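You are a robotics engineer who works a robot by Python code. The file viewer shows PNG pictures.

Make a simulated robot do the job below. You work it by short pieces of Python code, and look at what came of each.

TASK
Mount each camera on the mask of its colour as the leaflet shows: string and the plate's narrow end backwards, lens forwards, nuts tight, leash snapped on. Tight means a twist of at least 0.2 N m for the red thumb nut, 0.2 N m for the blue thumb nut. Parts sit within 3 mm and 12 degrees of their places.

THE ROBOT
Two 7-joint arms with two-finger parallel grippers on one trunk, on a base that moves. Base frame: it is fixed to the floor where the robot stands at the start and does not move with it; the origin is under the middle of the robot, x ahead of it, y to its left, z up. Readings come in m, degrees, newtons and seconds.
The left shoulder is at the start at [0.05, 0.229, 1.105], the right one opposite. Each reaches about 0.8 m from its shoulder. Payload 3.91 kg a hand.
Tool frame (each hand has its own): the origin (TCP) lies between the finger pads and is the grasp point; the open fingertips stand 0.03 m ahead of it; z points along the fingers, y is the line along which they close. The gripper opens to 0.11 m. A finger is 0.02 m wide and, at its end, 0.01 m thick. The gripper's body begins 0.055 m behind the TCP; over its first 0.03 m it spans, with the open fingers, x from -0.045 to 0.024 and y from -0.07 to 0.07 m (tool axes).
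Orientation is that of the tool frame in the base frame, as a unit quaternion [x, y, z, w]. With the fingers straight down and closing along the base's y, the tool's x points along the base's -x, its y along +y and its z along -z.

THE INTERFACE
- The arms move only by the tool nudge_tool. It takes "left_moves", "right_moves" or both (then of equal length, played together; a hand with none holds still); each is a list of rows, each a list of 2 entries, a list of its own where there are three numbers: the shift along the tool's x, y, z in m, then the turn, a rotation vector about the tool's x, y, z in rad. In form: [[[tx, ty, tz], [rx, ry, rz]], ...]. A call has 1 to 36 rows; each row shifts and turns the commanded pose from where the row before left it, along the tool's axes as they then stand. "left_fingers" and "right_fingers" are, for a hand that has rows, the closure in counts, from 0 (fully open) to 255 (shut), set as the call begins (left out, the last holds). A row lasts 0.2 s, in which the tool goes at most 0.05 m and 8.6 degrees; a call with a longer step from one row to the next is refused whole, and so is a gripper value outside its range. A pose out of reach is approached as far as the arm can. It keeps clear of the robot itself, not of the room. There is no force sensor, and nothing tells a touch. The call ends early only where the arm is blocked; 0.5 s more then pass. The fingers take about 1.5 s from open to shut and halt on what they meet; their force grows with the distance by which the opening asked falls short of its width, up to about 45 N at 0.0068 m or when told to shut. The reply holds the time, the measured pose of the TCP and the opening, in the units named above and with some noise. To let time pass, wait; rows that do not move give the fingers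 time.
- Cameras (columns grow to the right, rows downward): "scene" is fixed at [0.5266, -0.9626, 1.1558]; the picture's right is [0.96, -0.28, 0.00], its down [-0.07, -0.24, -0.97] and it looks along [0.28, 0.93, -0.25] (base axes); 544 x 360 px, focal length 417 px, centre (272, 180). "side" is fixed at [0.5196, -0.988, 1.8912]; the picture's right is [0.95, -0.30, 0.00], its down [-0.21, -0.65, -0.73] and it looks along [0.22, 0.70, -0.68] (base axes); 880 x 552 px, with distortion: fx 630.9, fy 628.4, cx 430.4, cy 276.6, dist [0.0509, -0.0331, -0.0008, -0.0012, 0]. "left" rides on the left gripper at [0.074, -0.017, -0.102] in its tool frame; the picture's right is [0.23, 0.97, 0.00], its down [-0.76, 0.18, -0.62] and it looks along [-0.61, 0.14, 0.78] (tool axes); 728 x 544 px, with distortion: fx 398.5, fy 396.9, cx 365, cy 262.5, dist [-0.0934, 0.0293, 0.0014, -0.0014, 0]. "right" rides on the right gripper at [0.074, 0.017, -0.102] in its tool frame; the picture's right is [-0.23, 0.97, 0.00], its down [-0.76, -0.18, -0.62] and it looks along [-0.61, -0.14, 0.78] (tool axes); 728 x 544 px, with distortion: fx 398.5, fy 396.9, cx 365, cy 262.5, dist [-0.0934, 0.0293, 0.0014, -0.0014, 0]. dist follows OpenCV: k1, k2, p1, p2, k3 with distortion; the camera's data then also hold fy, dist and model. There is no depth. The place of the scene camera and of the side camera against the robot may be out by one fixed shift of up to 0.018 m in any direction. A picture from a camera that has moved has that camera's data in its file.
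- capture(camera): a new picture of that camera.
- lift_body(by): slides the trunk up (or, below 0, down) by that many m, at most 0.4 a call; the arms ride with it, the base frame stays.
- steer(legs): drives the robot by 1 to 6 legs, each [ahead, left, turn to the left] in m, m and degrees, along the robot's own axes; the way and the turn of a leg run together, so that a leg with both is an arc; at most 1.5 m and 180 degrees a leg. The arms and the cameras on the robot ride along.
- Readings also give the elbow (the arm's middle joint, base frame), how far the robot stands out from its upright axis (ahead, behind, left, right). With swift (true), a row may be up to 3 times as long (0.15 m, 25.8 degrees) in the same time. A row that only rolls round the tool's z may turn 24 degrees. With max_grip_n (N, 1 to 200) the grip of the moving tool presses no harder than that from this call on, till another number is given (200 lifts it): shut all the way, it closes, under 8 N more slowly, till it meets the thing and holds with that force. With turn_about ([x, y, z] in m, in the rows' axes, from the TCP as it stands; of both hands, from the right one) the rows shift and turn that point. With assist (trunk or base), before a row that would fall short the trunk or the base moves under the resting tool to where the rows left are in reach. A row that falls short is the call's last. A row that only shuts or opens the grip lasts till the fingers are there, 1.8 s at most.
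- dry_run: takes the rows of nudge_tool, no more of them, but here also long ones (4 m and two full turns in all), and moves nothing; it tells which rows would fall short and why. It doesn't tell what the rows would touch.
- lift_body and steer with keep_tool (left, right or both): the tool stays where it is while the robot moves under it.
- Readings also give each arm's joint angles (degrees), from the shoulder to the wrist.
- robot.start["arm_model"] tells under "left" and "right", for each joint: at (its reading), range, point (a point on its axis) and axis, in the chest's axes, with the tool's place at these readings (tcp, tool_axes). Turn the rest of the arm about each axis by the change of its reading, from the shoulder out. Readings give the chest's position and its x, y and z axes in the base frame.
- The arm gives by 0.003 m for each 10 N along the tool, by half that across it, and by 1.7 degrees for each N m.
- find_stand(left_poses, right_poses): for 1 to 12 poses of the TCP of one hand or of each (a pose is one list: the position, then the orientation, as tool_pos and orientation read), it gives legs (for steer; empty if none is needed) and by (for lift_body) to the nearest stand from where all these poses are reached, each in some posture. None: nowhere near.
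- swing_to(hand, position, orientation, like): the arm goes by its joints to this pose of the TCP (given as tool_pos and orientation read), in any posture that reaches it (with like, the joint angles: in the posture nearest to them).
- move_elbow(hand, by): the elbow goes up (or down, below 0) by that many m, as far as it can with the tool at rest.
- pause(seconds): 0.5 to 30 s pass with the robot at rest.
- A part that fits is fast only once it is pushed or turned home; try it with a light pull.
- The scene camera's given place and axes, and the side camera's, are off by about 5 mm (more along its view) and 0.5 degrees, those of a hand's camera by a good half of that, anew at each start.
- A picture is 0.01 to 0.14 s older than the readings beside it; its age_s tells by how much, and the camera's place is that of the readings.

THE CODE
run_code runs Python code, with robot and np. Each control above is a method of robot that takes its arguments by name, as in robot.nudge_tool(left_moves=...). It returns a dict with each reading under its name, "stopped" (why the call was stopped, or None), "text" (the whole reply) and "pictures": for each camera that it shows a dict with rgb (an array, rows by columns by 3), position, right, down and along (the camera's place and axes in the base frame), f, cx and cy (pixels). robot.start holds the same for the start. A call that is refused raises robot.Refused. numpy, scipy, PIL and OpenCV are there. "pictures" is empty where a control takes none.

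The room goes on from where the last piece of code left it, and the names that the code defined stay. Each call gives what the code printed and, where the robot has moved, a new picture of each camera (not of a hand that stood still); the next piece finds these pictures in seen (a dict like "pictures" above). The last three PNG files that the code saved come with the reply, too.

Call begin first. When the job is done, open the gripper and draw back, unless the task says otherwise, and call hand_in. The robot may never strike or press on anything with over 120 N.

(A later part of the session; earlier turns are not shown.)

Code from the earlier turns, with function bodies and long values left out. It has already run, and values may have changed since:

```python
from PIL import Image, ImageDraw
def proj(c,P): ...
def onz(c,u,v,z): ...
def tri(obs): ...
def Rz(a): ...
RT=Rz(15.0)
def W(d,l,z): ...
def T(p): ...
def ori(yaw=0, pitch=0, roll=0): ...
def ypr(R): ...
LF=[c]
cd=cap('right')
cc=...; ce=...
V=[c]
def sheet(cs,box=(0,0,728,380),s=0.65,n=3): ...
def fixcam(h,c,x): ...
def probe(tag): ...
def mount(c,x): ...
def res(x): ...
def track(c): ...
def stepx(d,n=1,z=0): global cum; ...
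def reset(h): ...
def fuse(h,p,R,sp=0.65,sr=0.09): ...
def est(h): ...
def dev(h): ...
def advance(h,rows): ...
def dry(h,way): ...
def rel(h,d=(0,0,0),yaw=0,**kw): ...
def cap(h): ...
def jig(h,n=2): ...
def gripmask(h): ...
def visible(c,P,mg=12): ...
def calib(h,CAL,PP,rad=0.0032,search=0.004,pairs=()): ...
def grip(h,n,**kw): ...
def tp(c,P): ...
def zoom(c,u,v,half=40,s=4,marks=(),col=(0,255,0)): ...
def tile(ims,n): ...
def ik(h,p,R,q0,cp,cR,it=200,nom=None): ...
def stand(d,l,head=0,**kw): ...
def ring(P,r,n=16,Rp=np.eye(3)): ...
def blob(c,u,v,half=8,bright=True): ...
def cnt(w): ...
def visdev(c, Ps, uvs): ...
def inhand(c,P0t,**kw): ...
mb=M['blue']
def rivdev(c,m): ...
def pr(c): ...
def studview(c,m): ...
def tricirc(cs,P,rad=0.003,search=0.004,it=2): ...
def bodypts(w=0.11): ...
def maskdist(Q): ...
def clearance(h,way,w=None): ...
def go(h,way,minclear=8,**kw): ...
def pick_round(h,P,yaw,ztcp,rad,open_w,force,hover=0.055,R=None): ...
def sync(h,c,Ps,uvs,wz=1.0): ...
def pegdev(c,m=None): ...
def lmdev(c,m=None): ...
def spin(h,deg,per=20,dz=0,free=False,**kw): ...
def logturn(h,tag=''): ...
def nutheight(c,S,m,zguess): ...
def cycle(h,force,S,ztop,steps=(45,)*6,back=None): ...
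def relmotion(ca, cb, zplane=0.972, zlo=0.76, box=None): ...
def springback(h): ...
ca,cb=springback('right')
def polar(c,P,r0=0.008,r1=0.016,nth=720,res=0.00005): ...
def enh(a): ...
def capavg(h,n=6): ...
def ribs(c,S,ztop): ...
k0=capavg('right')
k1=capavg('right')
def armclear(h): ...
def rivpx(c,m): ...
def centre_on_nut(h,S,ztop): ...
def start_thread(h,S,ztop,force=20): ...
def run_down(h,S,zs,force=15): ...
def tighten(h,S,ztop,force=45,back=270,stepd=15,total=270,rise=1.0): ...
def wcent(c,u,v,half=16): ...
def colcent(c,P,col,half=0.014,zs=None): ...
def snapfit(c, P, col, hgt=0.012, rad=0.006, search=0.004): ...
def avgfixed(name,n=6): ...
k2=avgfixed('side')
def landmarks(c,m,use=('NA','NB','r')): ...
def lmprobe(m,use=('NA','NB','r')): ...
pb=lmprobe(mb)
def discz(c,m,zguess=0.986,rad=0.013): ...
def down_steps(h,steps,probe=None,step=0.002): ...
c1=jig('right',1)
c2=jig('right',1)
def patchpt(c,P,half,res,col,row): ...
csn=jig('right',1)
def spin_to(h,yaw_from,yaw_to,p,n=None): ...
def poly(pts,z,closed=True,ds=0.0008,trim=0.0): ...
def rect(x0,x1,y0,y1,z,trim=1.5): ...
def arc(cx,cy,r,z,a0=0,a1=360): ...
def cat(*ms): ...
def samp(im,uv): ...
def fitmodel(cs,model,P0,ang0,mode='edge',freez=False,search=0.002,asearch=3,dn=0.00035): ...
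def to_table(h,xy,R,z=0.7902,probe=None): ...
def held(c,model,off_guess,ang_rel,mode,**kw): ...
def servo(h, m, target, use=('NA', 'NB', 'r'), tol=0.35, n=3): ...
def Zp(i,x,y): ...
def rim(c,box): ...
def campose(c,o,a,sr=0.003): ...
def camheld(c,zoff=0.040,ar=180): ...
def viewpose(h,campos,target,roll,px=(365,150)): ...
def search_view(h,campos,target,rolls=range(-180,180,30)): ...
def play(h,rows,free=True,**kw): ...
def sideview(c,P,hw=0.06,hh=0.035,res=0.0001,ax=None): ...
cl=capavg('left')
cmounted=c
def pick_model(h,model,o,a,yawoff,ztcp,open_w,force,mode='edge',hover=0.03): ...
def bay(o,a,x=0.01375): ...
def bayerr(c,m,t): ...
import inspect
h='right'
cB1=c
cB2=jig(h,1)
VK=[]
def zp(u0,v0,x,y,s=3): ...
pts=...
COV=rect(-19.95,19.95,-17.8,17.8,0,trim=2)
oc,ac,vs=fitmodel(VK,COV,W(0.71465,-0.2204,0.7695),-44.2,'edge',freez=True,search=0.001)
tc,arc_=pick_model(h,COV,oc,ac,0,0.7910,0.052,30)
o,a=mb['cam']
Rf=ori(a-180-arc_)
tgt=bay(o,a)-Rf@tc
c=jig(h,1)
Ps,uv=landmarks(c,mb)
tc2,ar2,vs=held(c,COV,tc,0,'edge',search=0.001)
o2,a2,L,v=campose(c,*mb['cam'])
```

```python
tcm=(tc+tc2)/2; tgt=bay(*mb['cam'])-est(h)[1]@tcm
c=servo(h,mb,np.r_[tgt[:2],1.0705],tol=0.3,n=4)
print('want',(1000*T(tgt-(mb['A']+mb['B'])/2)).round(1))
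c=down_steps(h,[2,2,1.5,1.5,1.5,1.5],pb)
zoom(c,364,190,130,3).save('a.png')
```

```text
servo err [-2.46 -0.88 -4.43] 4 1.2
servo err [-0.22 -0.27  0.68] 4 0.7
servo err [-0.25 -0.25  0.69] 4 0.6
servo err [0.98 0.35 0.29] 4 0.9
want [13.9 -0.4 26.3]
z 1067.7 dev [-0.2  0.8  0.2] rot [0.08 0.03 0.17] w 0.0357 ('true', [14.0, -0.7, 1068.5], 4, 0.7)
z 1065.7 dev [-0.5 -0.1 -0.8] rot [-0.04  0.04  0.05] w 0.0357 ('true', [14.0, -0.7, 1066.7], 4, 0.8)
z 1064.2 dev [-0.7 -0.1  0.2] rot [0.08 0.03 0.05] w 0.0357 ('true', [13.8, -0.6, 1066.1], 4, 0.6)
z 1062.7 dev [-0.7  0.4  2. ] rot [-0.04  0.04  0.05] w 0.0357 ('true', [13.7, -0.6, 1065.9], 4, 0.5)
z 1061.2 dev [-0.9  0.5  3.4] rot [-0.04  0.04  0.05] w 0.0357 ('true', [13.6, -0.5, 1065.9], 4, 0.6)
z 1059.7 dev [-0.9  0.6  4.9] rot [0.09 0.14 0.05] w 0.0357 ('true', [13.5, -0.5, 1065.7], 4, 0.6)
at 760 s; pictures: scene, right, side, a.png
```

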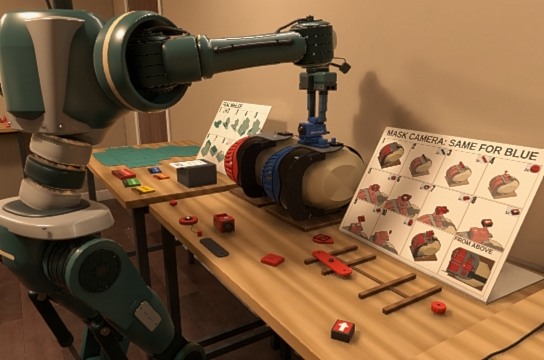

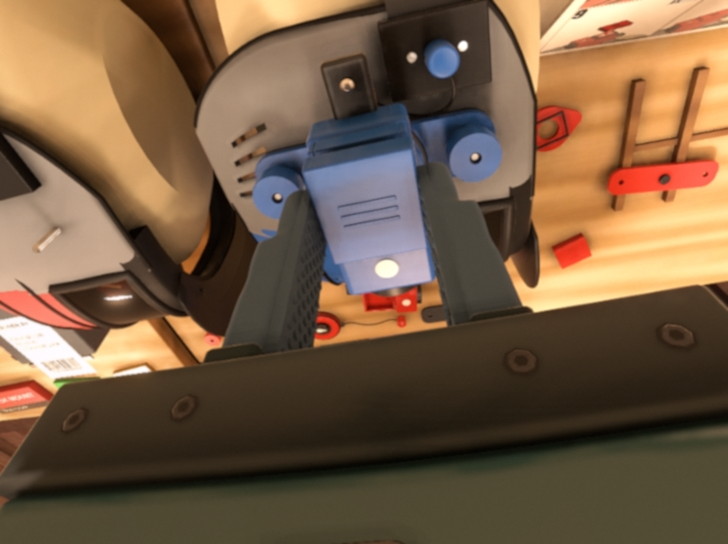

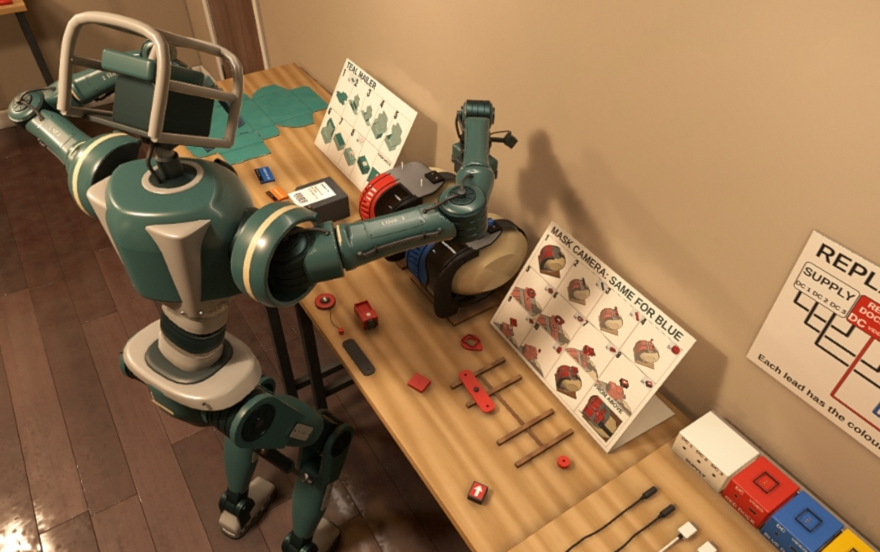

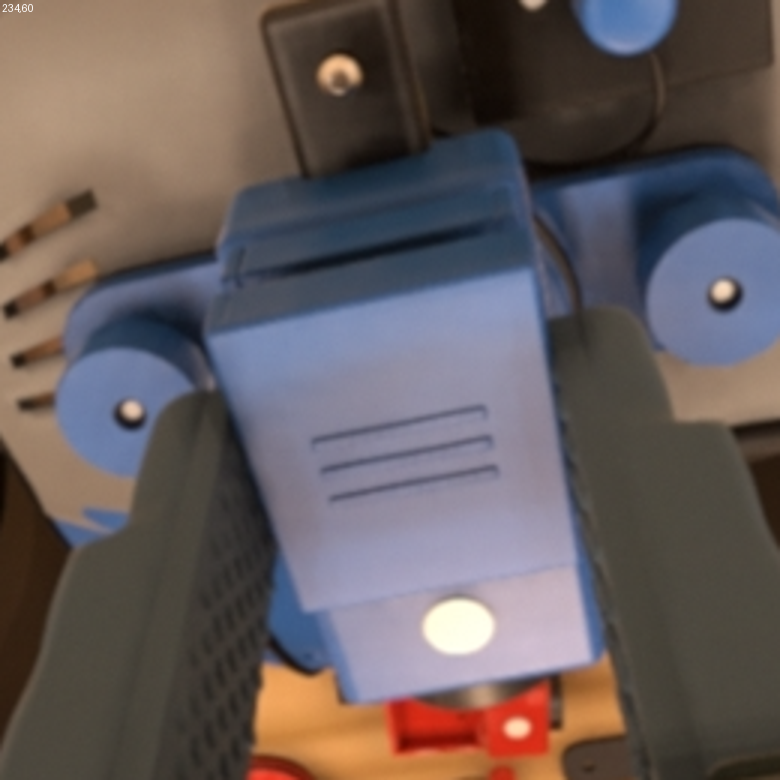

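```python
c=down_steps(h,[-2.5,-2],pb)
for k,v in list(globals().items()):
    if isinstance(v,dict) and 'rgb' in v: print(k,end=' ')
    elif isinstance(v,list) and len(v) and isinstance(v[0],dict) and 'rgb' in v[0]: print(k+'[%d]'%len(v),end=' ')
import os; print([f for f in os.listdir('.') if f.endswith('.png')], os.getcwd())
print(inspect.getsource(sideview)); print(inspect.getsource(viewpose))
```

```text
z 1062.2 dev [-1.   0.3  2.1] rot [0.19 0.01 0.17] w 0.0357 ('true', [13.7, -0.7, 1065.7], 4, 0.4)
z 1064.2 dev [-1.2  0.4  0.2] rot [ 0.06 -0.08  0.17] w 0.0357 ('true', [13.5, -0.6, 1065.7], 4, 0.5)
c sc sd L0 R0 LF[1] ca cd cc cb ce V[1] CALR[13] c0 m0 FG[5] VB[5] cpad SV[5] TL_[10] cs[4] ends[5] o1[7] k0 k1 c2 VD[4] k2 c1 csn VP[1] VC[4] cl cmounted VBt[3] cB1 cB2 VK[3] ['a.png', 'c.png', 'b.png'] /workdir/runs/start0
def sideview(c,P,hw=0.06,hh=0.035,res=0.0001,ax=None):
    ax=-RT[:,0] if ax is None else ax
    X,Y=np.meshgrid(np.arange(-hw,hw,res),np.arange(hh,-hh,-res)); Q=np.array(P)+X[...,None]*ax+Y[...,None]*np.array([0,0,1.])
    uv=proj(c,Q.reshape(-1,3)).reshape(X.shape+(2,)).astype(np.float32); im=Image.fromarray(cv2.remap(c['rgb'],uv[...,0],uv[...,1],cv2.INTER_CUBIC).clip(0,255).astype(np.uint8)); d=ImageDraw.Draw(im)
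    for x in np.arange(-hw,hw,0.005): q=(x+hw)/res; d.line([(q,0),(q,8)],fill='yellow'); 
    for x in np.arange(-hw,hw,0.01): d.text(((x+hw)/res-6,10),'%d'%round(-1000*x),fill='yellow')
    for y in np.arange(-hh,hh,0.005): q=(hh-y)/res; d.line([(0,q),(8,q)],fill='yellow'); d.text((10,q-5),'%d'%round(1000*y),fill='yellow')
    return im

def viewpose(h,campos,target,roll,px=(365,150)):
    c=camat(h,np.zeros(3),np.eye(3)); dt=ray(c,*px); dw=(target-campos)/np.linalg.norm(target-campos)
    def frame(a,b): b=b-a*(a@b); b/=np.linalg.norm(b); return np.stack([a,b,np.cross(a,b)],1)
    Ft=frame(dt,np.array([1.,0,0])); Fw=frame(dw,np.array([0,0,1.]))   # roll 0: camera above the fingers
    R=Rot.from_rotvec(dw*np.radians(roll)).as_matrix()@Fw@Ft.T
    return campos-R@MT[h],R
at 762 s; pictures: scene, side
```

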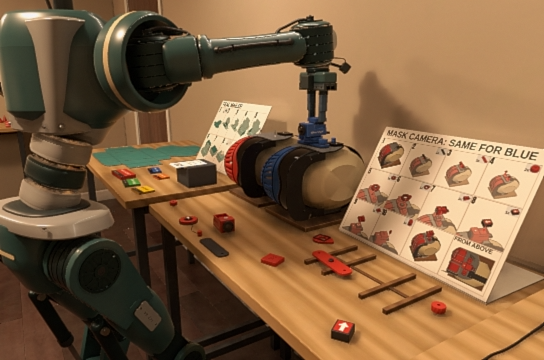

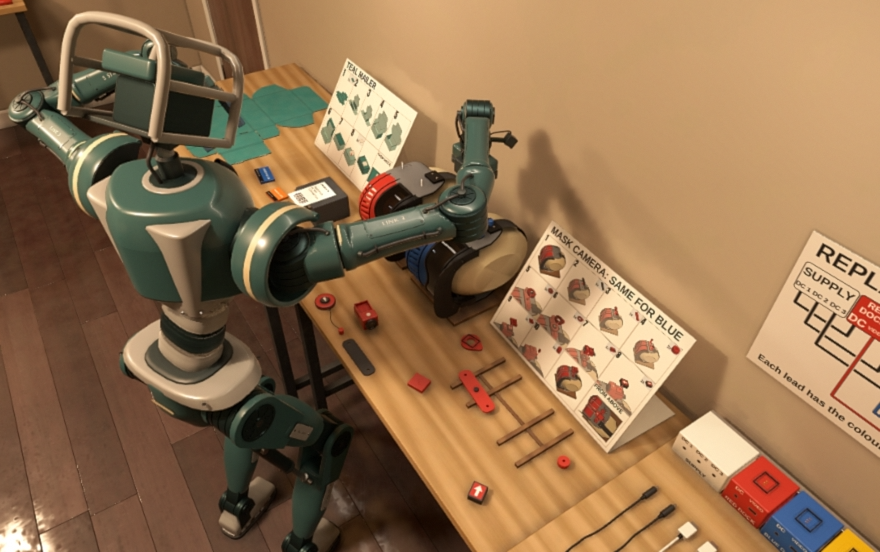

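```python
Image.fromarray(LF[0]['rgb']).resize((1456,1088),Image.LANCZOS).save('a.png')
sheet([ca,cd,cc,cb,ce,V[0]],(0,0,728,544),0.7,3).save('b.png')
```

```text
at 762 s; pictures: a.png, b.png
```

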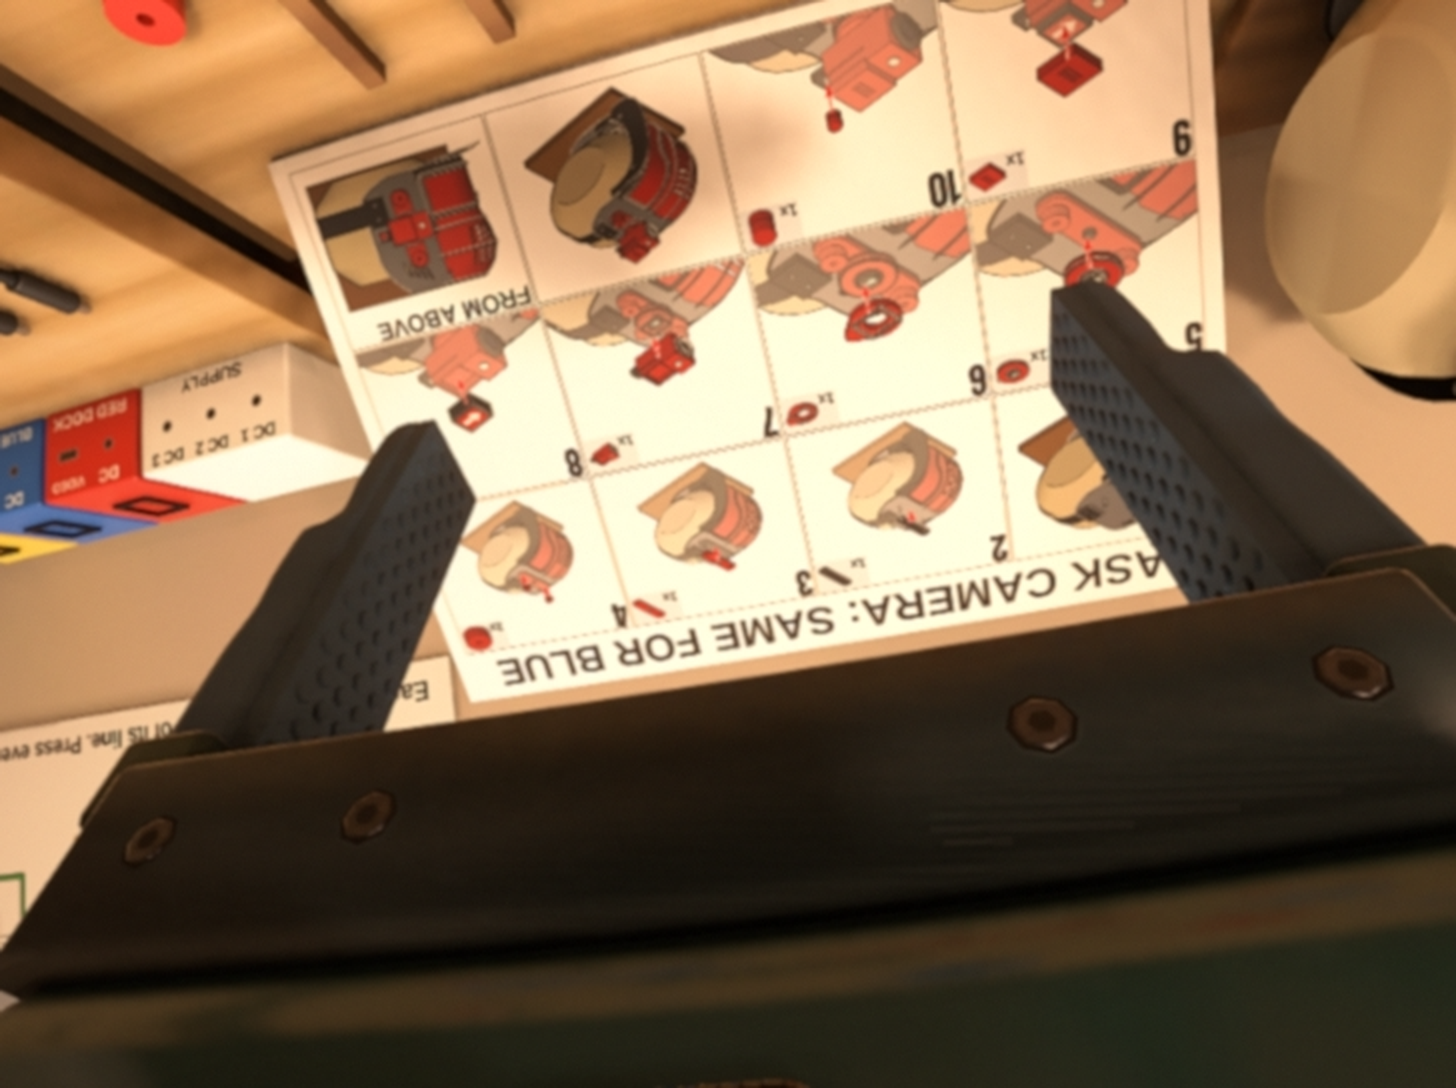

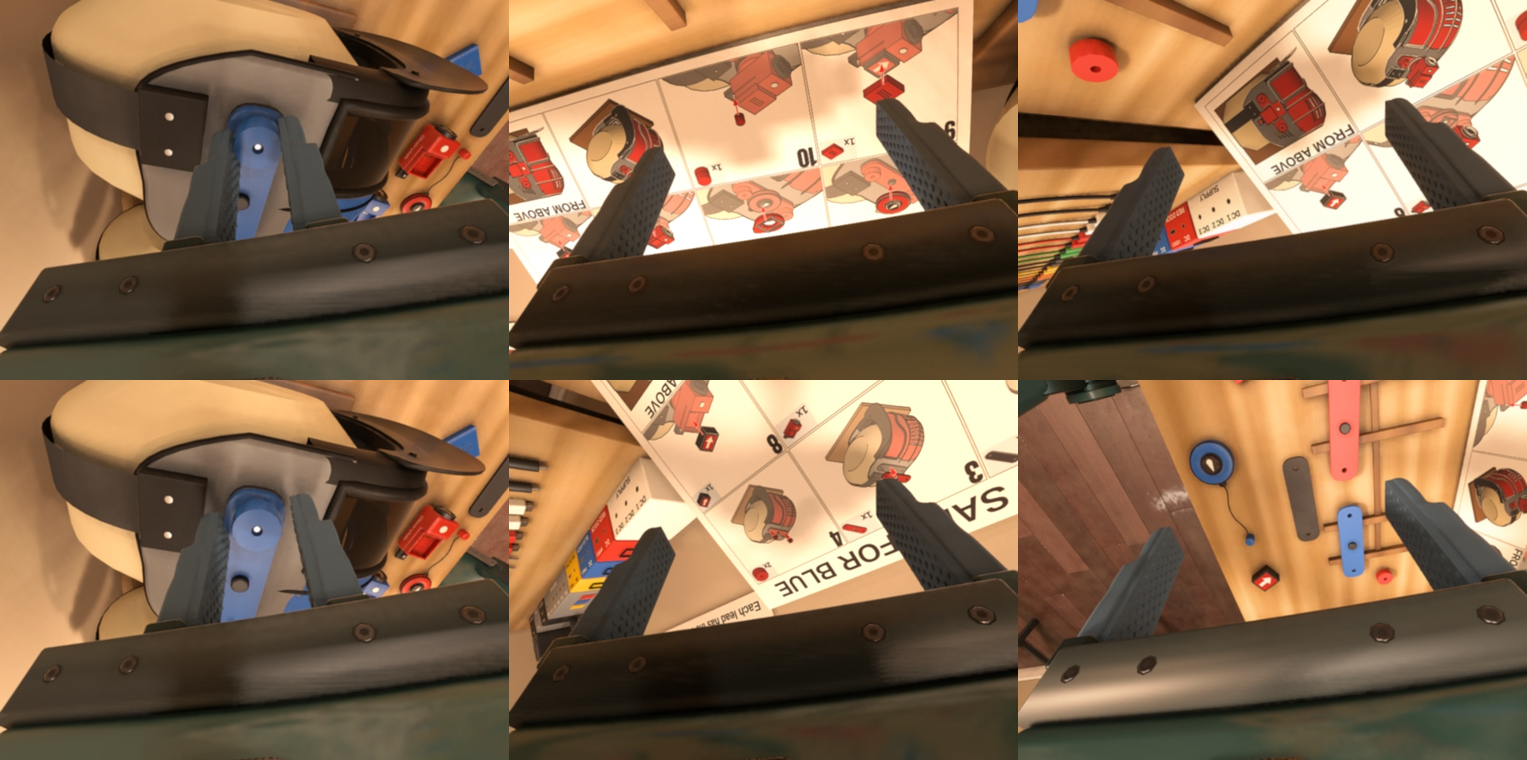

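```python
tile([zoom(cd,365,115,65,6).rotate(180),zoom(cd,540,85,65,6).rotate(180)],2).save('a.png')
tile([zoom(cc,505,105,50,7).rotate(180),zoom(cc,345,130,50,7).rotate(180)],2).save('b.png')
```

```text
at 762 s; pictures: a.png, b.png
```

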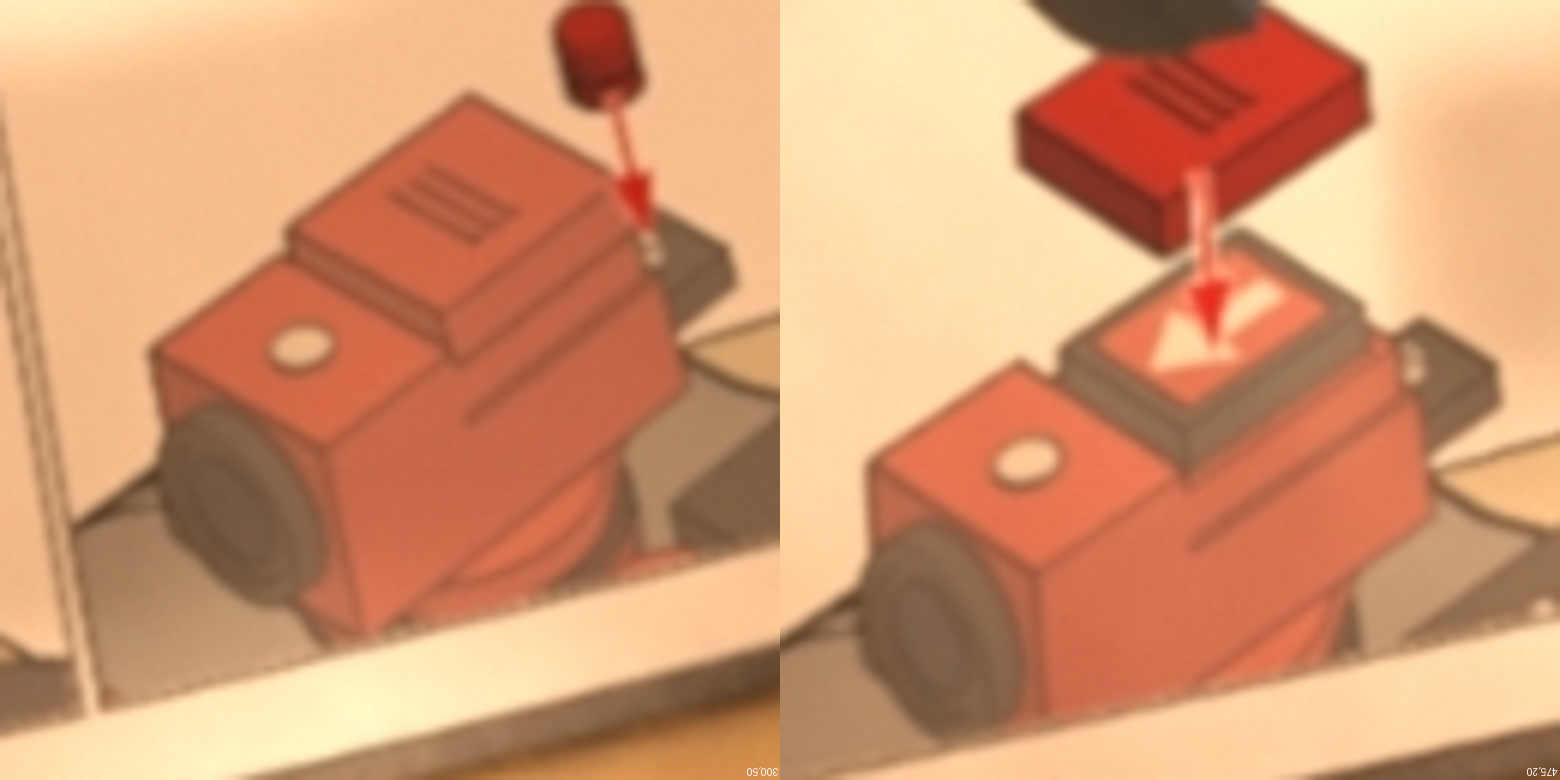

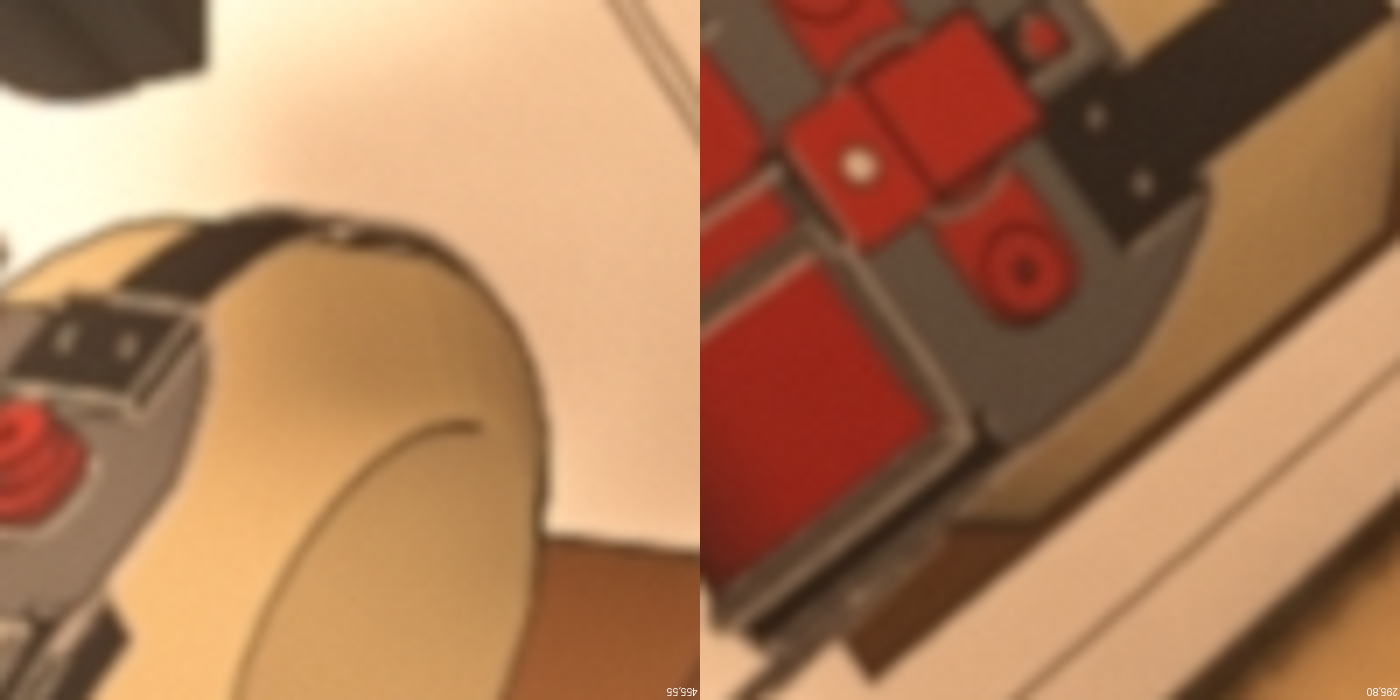

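```python
def synced(h,m,n=6,use=('NA','NB','r')):
    c=capavg(h,n); c['rgb']=c['rgb'].clip(0,255).astype(np.uint8); Ps,uv=landmarks(c,m,use); x,res=visdev(c,Ps,uv); c['position']=c['position']+x; c['tp']=c['tp']+x; return c
def boxpts(o,Rm,x0,x1,y0,y1,z,ds=2.0):
    P=poly([(x0,y0),(x1,y0),(x1,y1),(x0,y1)],z,ds=ds/1000)[0]; return o+P@Rm.T
def overlay(c,sets,u,v,half,s,gain=1.0):
    d=dict(c); d['rgb']=(c['rgb'].astype(float)*gain).clip(0,255).astype(np.uint8); im=zoom(d,u,v,half,s); dr=ImageDraw.Draw(im); u0,v0=int(round(u))-half,int(round(v))-half
    for P,col in sets:
        for m in proj(c,P):
            x,y=(m[0]-u0+0.5)*s,(m[1]-v0+0.5)*s; dr.ellipse([x-1.5,y-1.5,x+1.5,y+1.5],fill=col)
    return im
c=synced(h,mb); o,a=mb['cam']; Rm=RT@Rz(a)
print(1000*T(c['tp']-o))
S=[(boxpts(c['tp'],c['tR'],-20.1,19.8,-18.1,17.5,22.4),'lime'),(boxpts(c['tp'],c['tR'],-20.1,19.8,-18.1,17.5,31.0),'yellow'),(boxpts(o,Rm,13.75-19.95,13.75+19.95,-17.8,17.8,35),'red')]
tile([overlay(c,S,360,170,65,6,1.6),overlay(c,[],360,170,65,6,2.2)],2).save('a.png')
S=[(boxpts(o,Rm,13.75-19.95,13.75+19.95,-17.8,17.8,35),'red'),(boxpts(o,Rm,13.75-16,13.75+16,-14.25,14.25,43),'lime')]
tile([overlay(cB1,S,368,155,62,6,1.3),overlay(cB2,S,376,148,62,6,1.3)],2).save('b.png')
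```

```text
[13.7889 -0.4583 73.6305]
at 762 s; pictures: a.png, b.png
```

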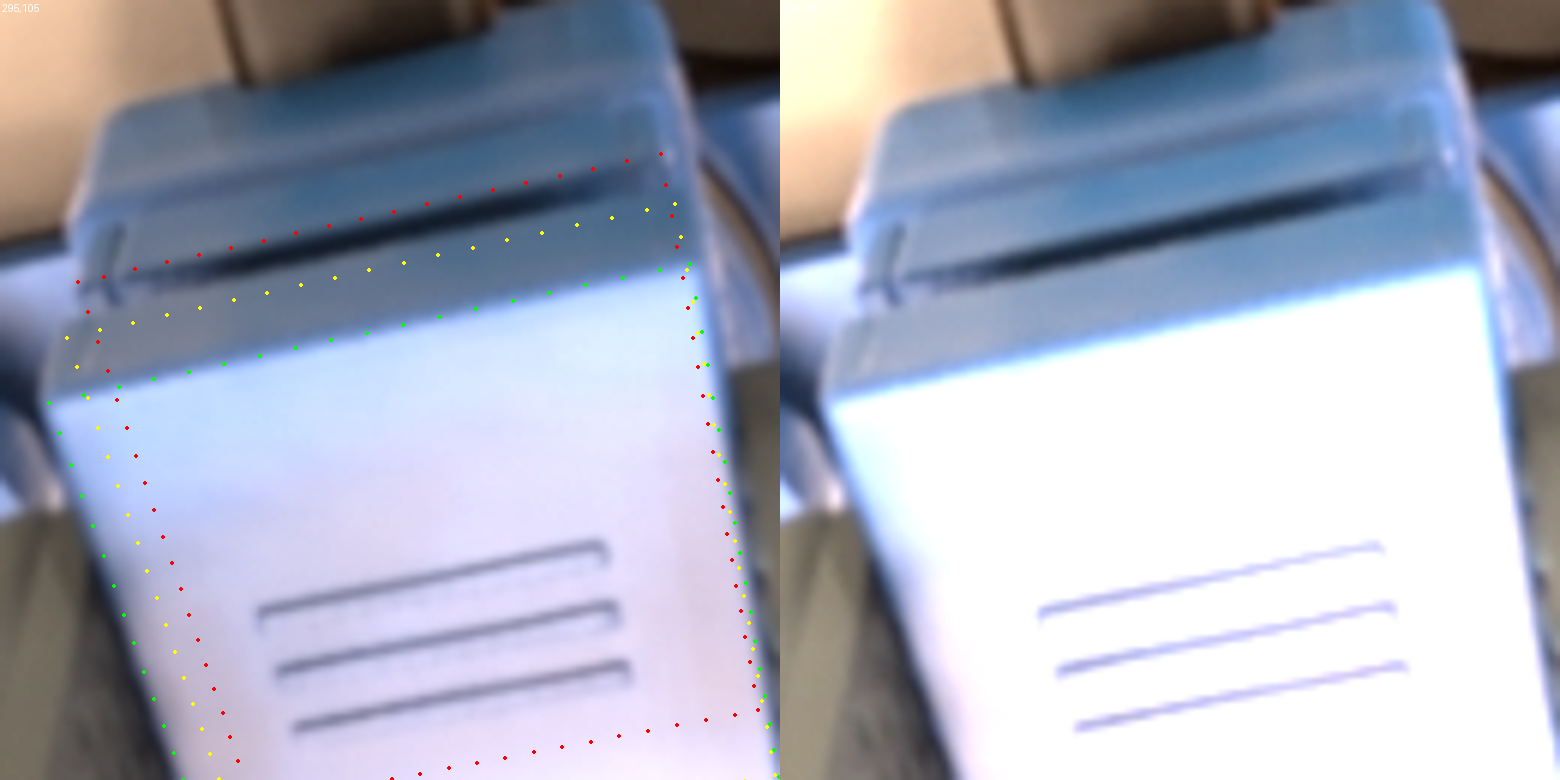

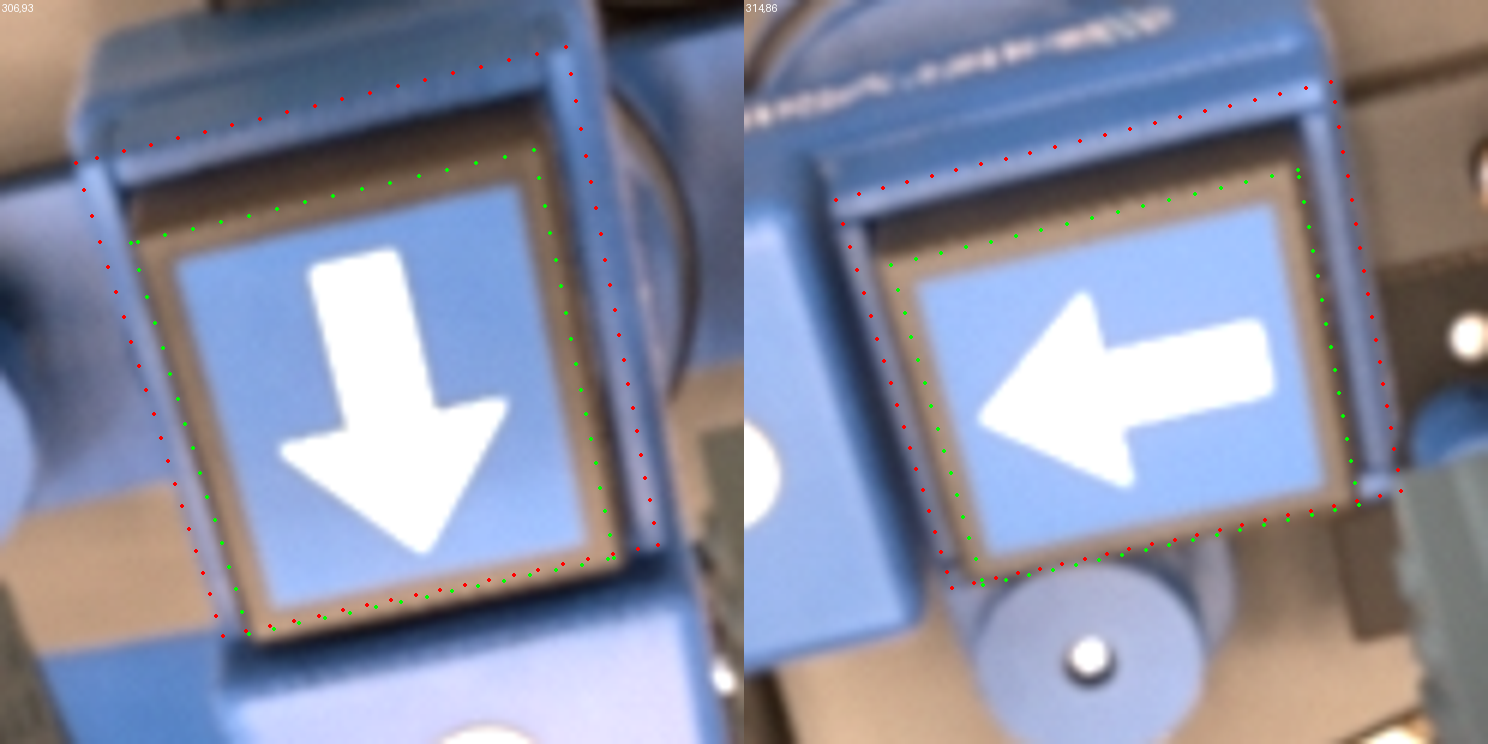

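```python
cK0=c
c=down_steps(h,[-2,-3,-7],pb)
c=synced(h,mb); cK1=c
S=[(boxpts(c['tp'],c['tR'],-20.1,19.8,-18.1,17.5,22.4),'lime'),(boxpts(c['tp'],c['tR'],-20.1,19.8,-18.1,17.5,31.0),'yellow'),(boxpts(o,Rm,13.75-19.95,13.75+19.95,-17.8,17.8,35),'red')]
tile([overlay(c,S,360,170,65,6,1.6),overlay(c,[],360,170,65,6,1.8)],2).save('a.png')
```

```text
z 1066.2 dev [ 0.4 -0.2 -1.2] rot [ 0.06 -0.08  0.17] w 0.0357 ('true', [14.2, -1.2, 1066.2], 4, 0.6)
z 1069.2 dev [-0.1 -0.2 -0.6] rot [ 0.06 -0.08  0.05] w 0.0357 ('true', [14.3, -1.3, 1069.8], 4, 0.5)
z 1076.2 dev [-1.1  0.3 -1.7] rot [ 0.06 -0.08  0.05] w 0.0357 ('true', [13.4, -0.6, 1076.2], 4, 0.9)
at 764 s; pictures: scene, right, side, a.png
```

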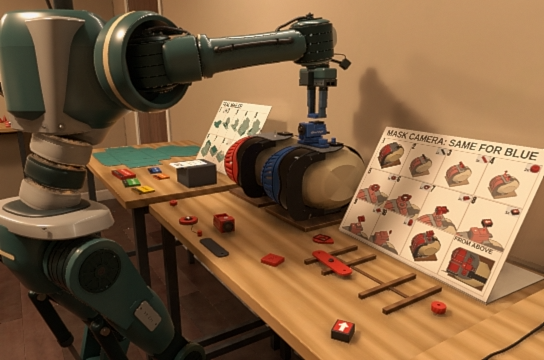

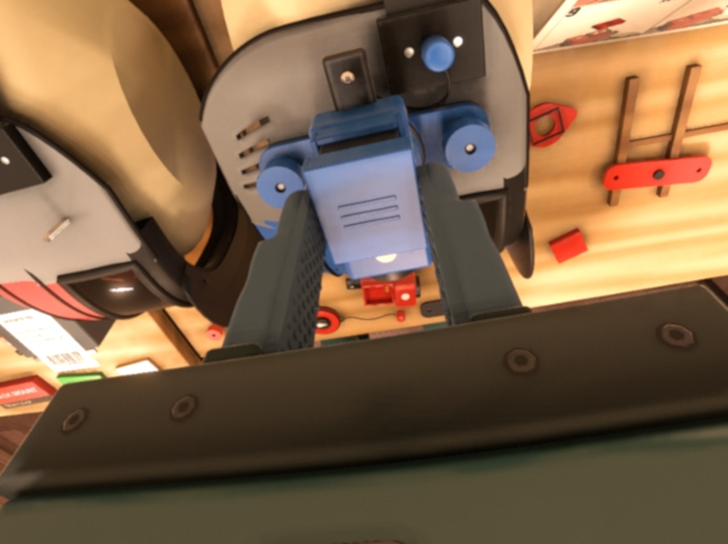

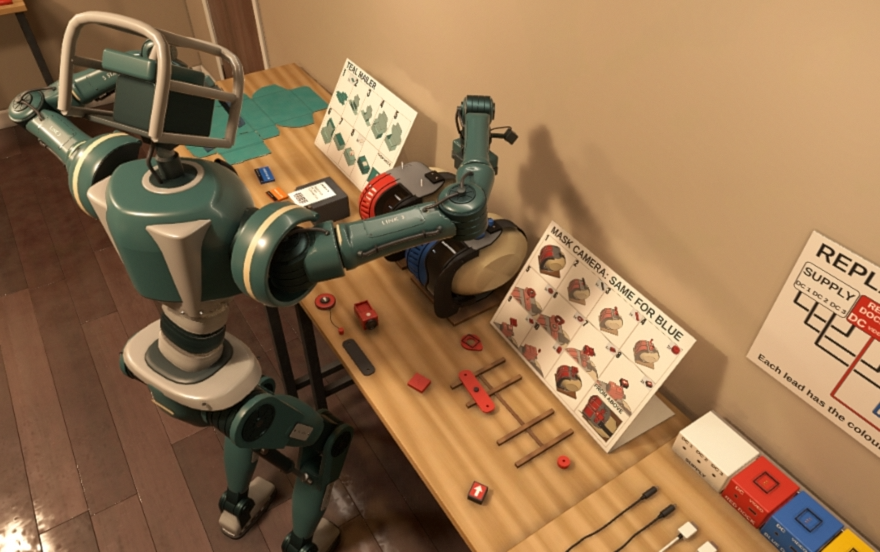

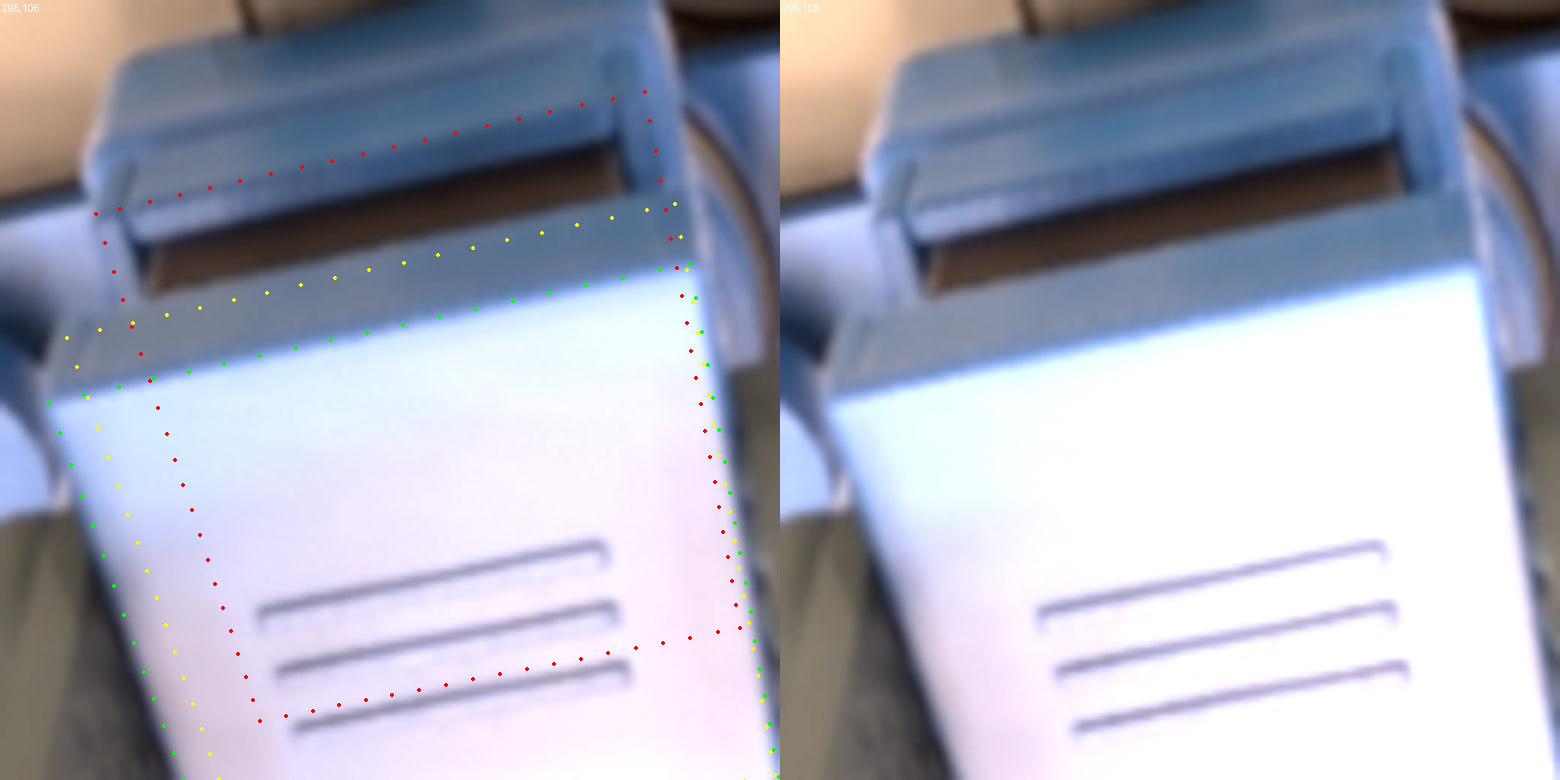

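```python
for n_,c_ in [('cl',cl),('csn',csn),('c1',c1),('c2',c2),('k0',k0),('k1',k1),('k2',k2),('cmounted',cmounted)]:
    print(n_,c_.get('hand'),T(c_['position']),T(c_['tp']) if 'tp' in c_ else None,ypr(c_['tR']) if 'tR' in c_ else None,c_.get('q'))
```

```text
cl left [0.9677 0.1149 1.0659] [ 0.9729 -0.0121  1.0674] [-97.839   54.4194   3.0806] [90.2, 38.9, -92.0, 75.4, -38.8, 63.1, 106.4]
csn right [ 1.0271 -0.1024  1.1497] [ 1.0127 -0.1732  1.0508] [-90.1122  -0.3258   0.0327] [93.3, 10.7, -84.2, 55.3, -90.8, 96.8, -44.9]
c1 right [ 0.9265 -0.0747  1.1435] [ 0.9675 -0.135   1.0451] [-44.4943   0.0591   0.0546] [92.3, 11.2, -83.8, 67.5, -90.5, 96.9, -79.0]
c2 right [ 1.0429 -0.1044  1.1422] [ 0.9821 -0.1448  1.0438] [-134.9307    0.052    -0.0852] [92.2, 10.6, -83.9, 63.3, -90.9, 96.9, 7.8]
k0 right [ 0.9842 -0.2543  1.1075] [ 0.967  -0.1835  1.009 ] [115.   0.   0.] [85.4, 18.8, -79.8, 73.7, -96.3, 97.2, 119.1]
k1 right [ 0.9842 -0.2543  1.1075] [ 0.967  -0.1835  1.009 ] [115.  -0.   0.] [85.4, 18.8, -79.8, 73.8, -96.4, 97.1, 119.3]
k2 None [ 0.2462 -1.0888  1.8912] None None None
cmounted right [ 1.0402 -0.149   1.1498] [ 0.9686 -0.1354  1.0513] [-179.2161   -0.0423   -0.1049] [94.9, 11.2, -87.7, 67.0, -86.9, 94.8, 55.4]
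at 764 s; pictures: none, as the robot has not moved
```

```python
ce_=(mb['A']+mb['B'])/2
c=servo(h,mb,np.r_[(ce_+W(0.0127,-0.0005,0))[:2],1.0685],tol=0.25,n=4)
c=down_steps(h,[1.5,1.5,1.5,1.5],pb)
```

```text
servo err [-0.77  0.12 -7.84] 4 1.0
servo err [0.1  0.89 0.49] 4 0.5
servo err [-0.67  0.09  0.33] 4 0.7
servo err [-0.67 -0.1   0.48] 4 0.8
z 1066.8 dev [ 0.6 -0.5 -0.6] rot [-0.04  0.04 -0.07] w 0.0357 ('true', [12.5, 0.2, 1067.6], 4, 1.0)
z 1065.3 dev [-0.3 -0.2 -0.9] rot [-0.04  0.04 -0.07] w 0.0357 ('true', [12.3, 0.2, 1065.5], 4, 0.9)
z 1063.8 dev [-1.2  0.5 -1.6] rot [ 0.08  0.03 -0.07] w 0.0357 ('true', [11.7, 0.6, 1063.3], 4, 0.5)
z 1062.3 dev [-1.2  0.6 -1.5] rot [-0.04  0.04  0.05] w 0.0357 ('true', [11.6, 0.7, 1062.2], 4, 0.4)
at 768 s; pictures: scene, right, side
```

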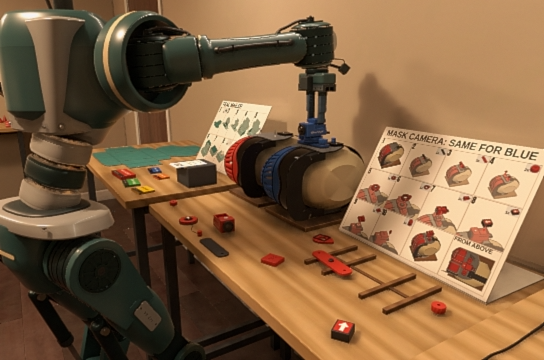

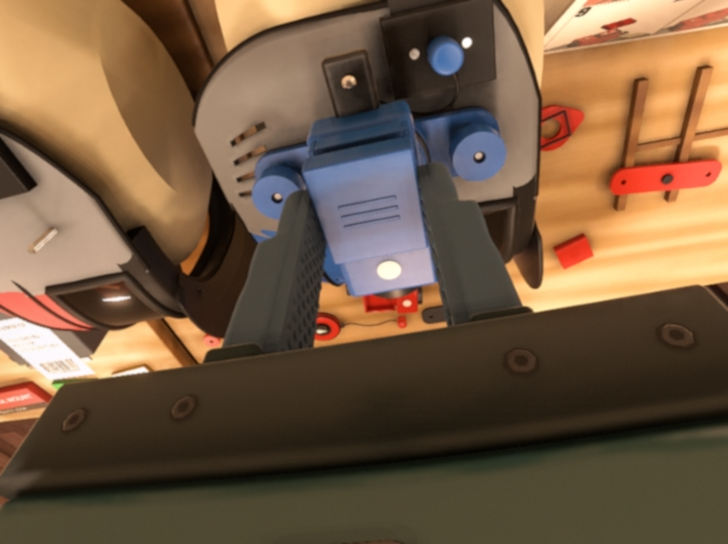

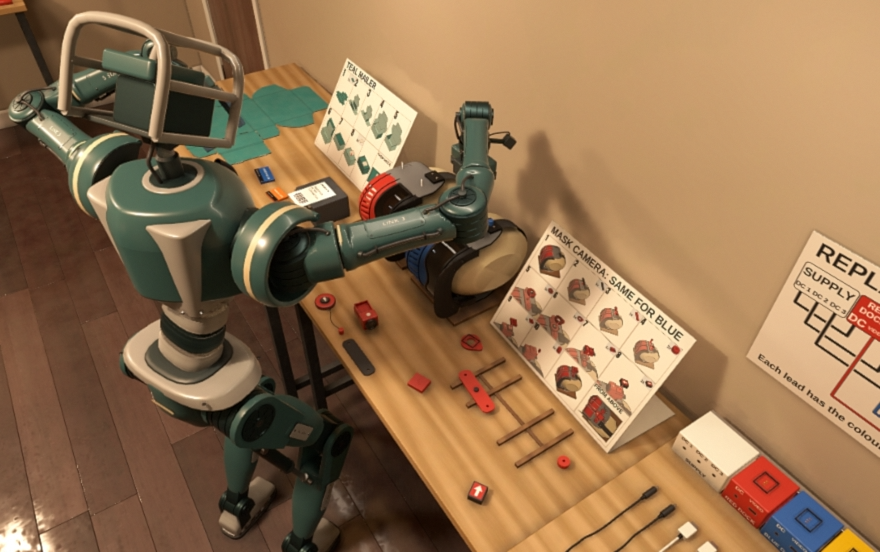

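```python
c=down_steps(h,[1,1,1,1,1],pb)
c_=synced(h,mb)
S=[(boxpts(c_['tp'],c_['tR'],-20.1,19.8,-18.1,17.5,22.4),'lime'),(boxpts(o,Rm,13.75-19.95,13.75+19.95,-17.8,17.8,35),'red')]
tile([overlay(c_,S,360,170,65,6,1.3),overlay(c_,[],360,170,65,6,1.5)],2).save('a.png')
```

```text
z 1061.3 dev [-0.7  0.6 -1.9] rot [-0.04  0.04  0.05] w 0.0357 ('true', [11.7, 0.6, 1061.2], 4, 0.7)
z 1060.3 dev [-1.2  0.2 -1.2] rot [ 0.09  0.14 -0.07] w 0.0357 ('true', [11.6, 0.5, 1060.2], 4, 0.5)
z 1059.3 dev [ 0.2 -0.5 -0.8] rot [ 0.09  0.14 -0.07] w 0.0357 ('true', [12.7, -0.1, 1059.9], 4, 0.6)
z 1058.3 dev [ 0.6  0.1 -0.3] rot [0.08 0.03 0.05] w 0.0357 ('true', [12.6, -0.0, 1058.9], 4, 0.4)
z 1057.3 dev [ 0.5 -0.2  0.8] rot [-0.04  0.04 -0.07] w 0.0357 ('true', [12.5, -0.2, 1059.0], 4, 0.5)
at 771 s; pictures: scene, right, side, a.png
```

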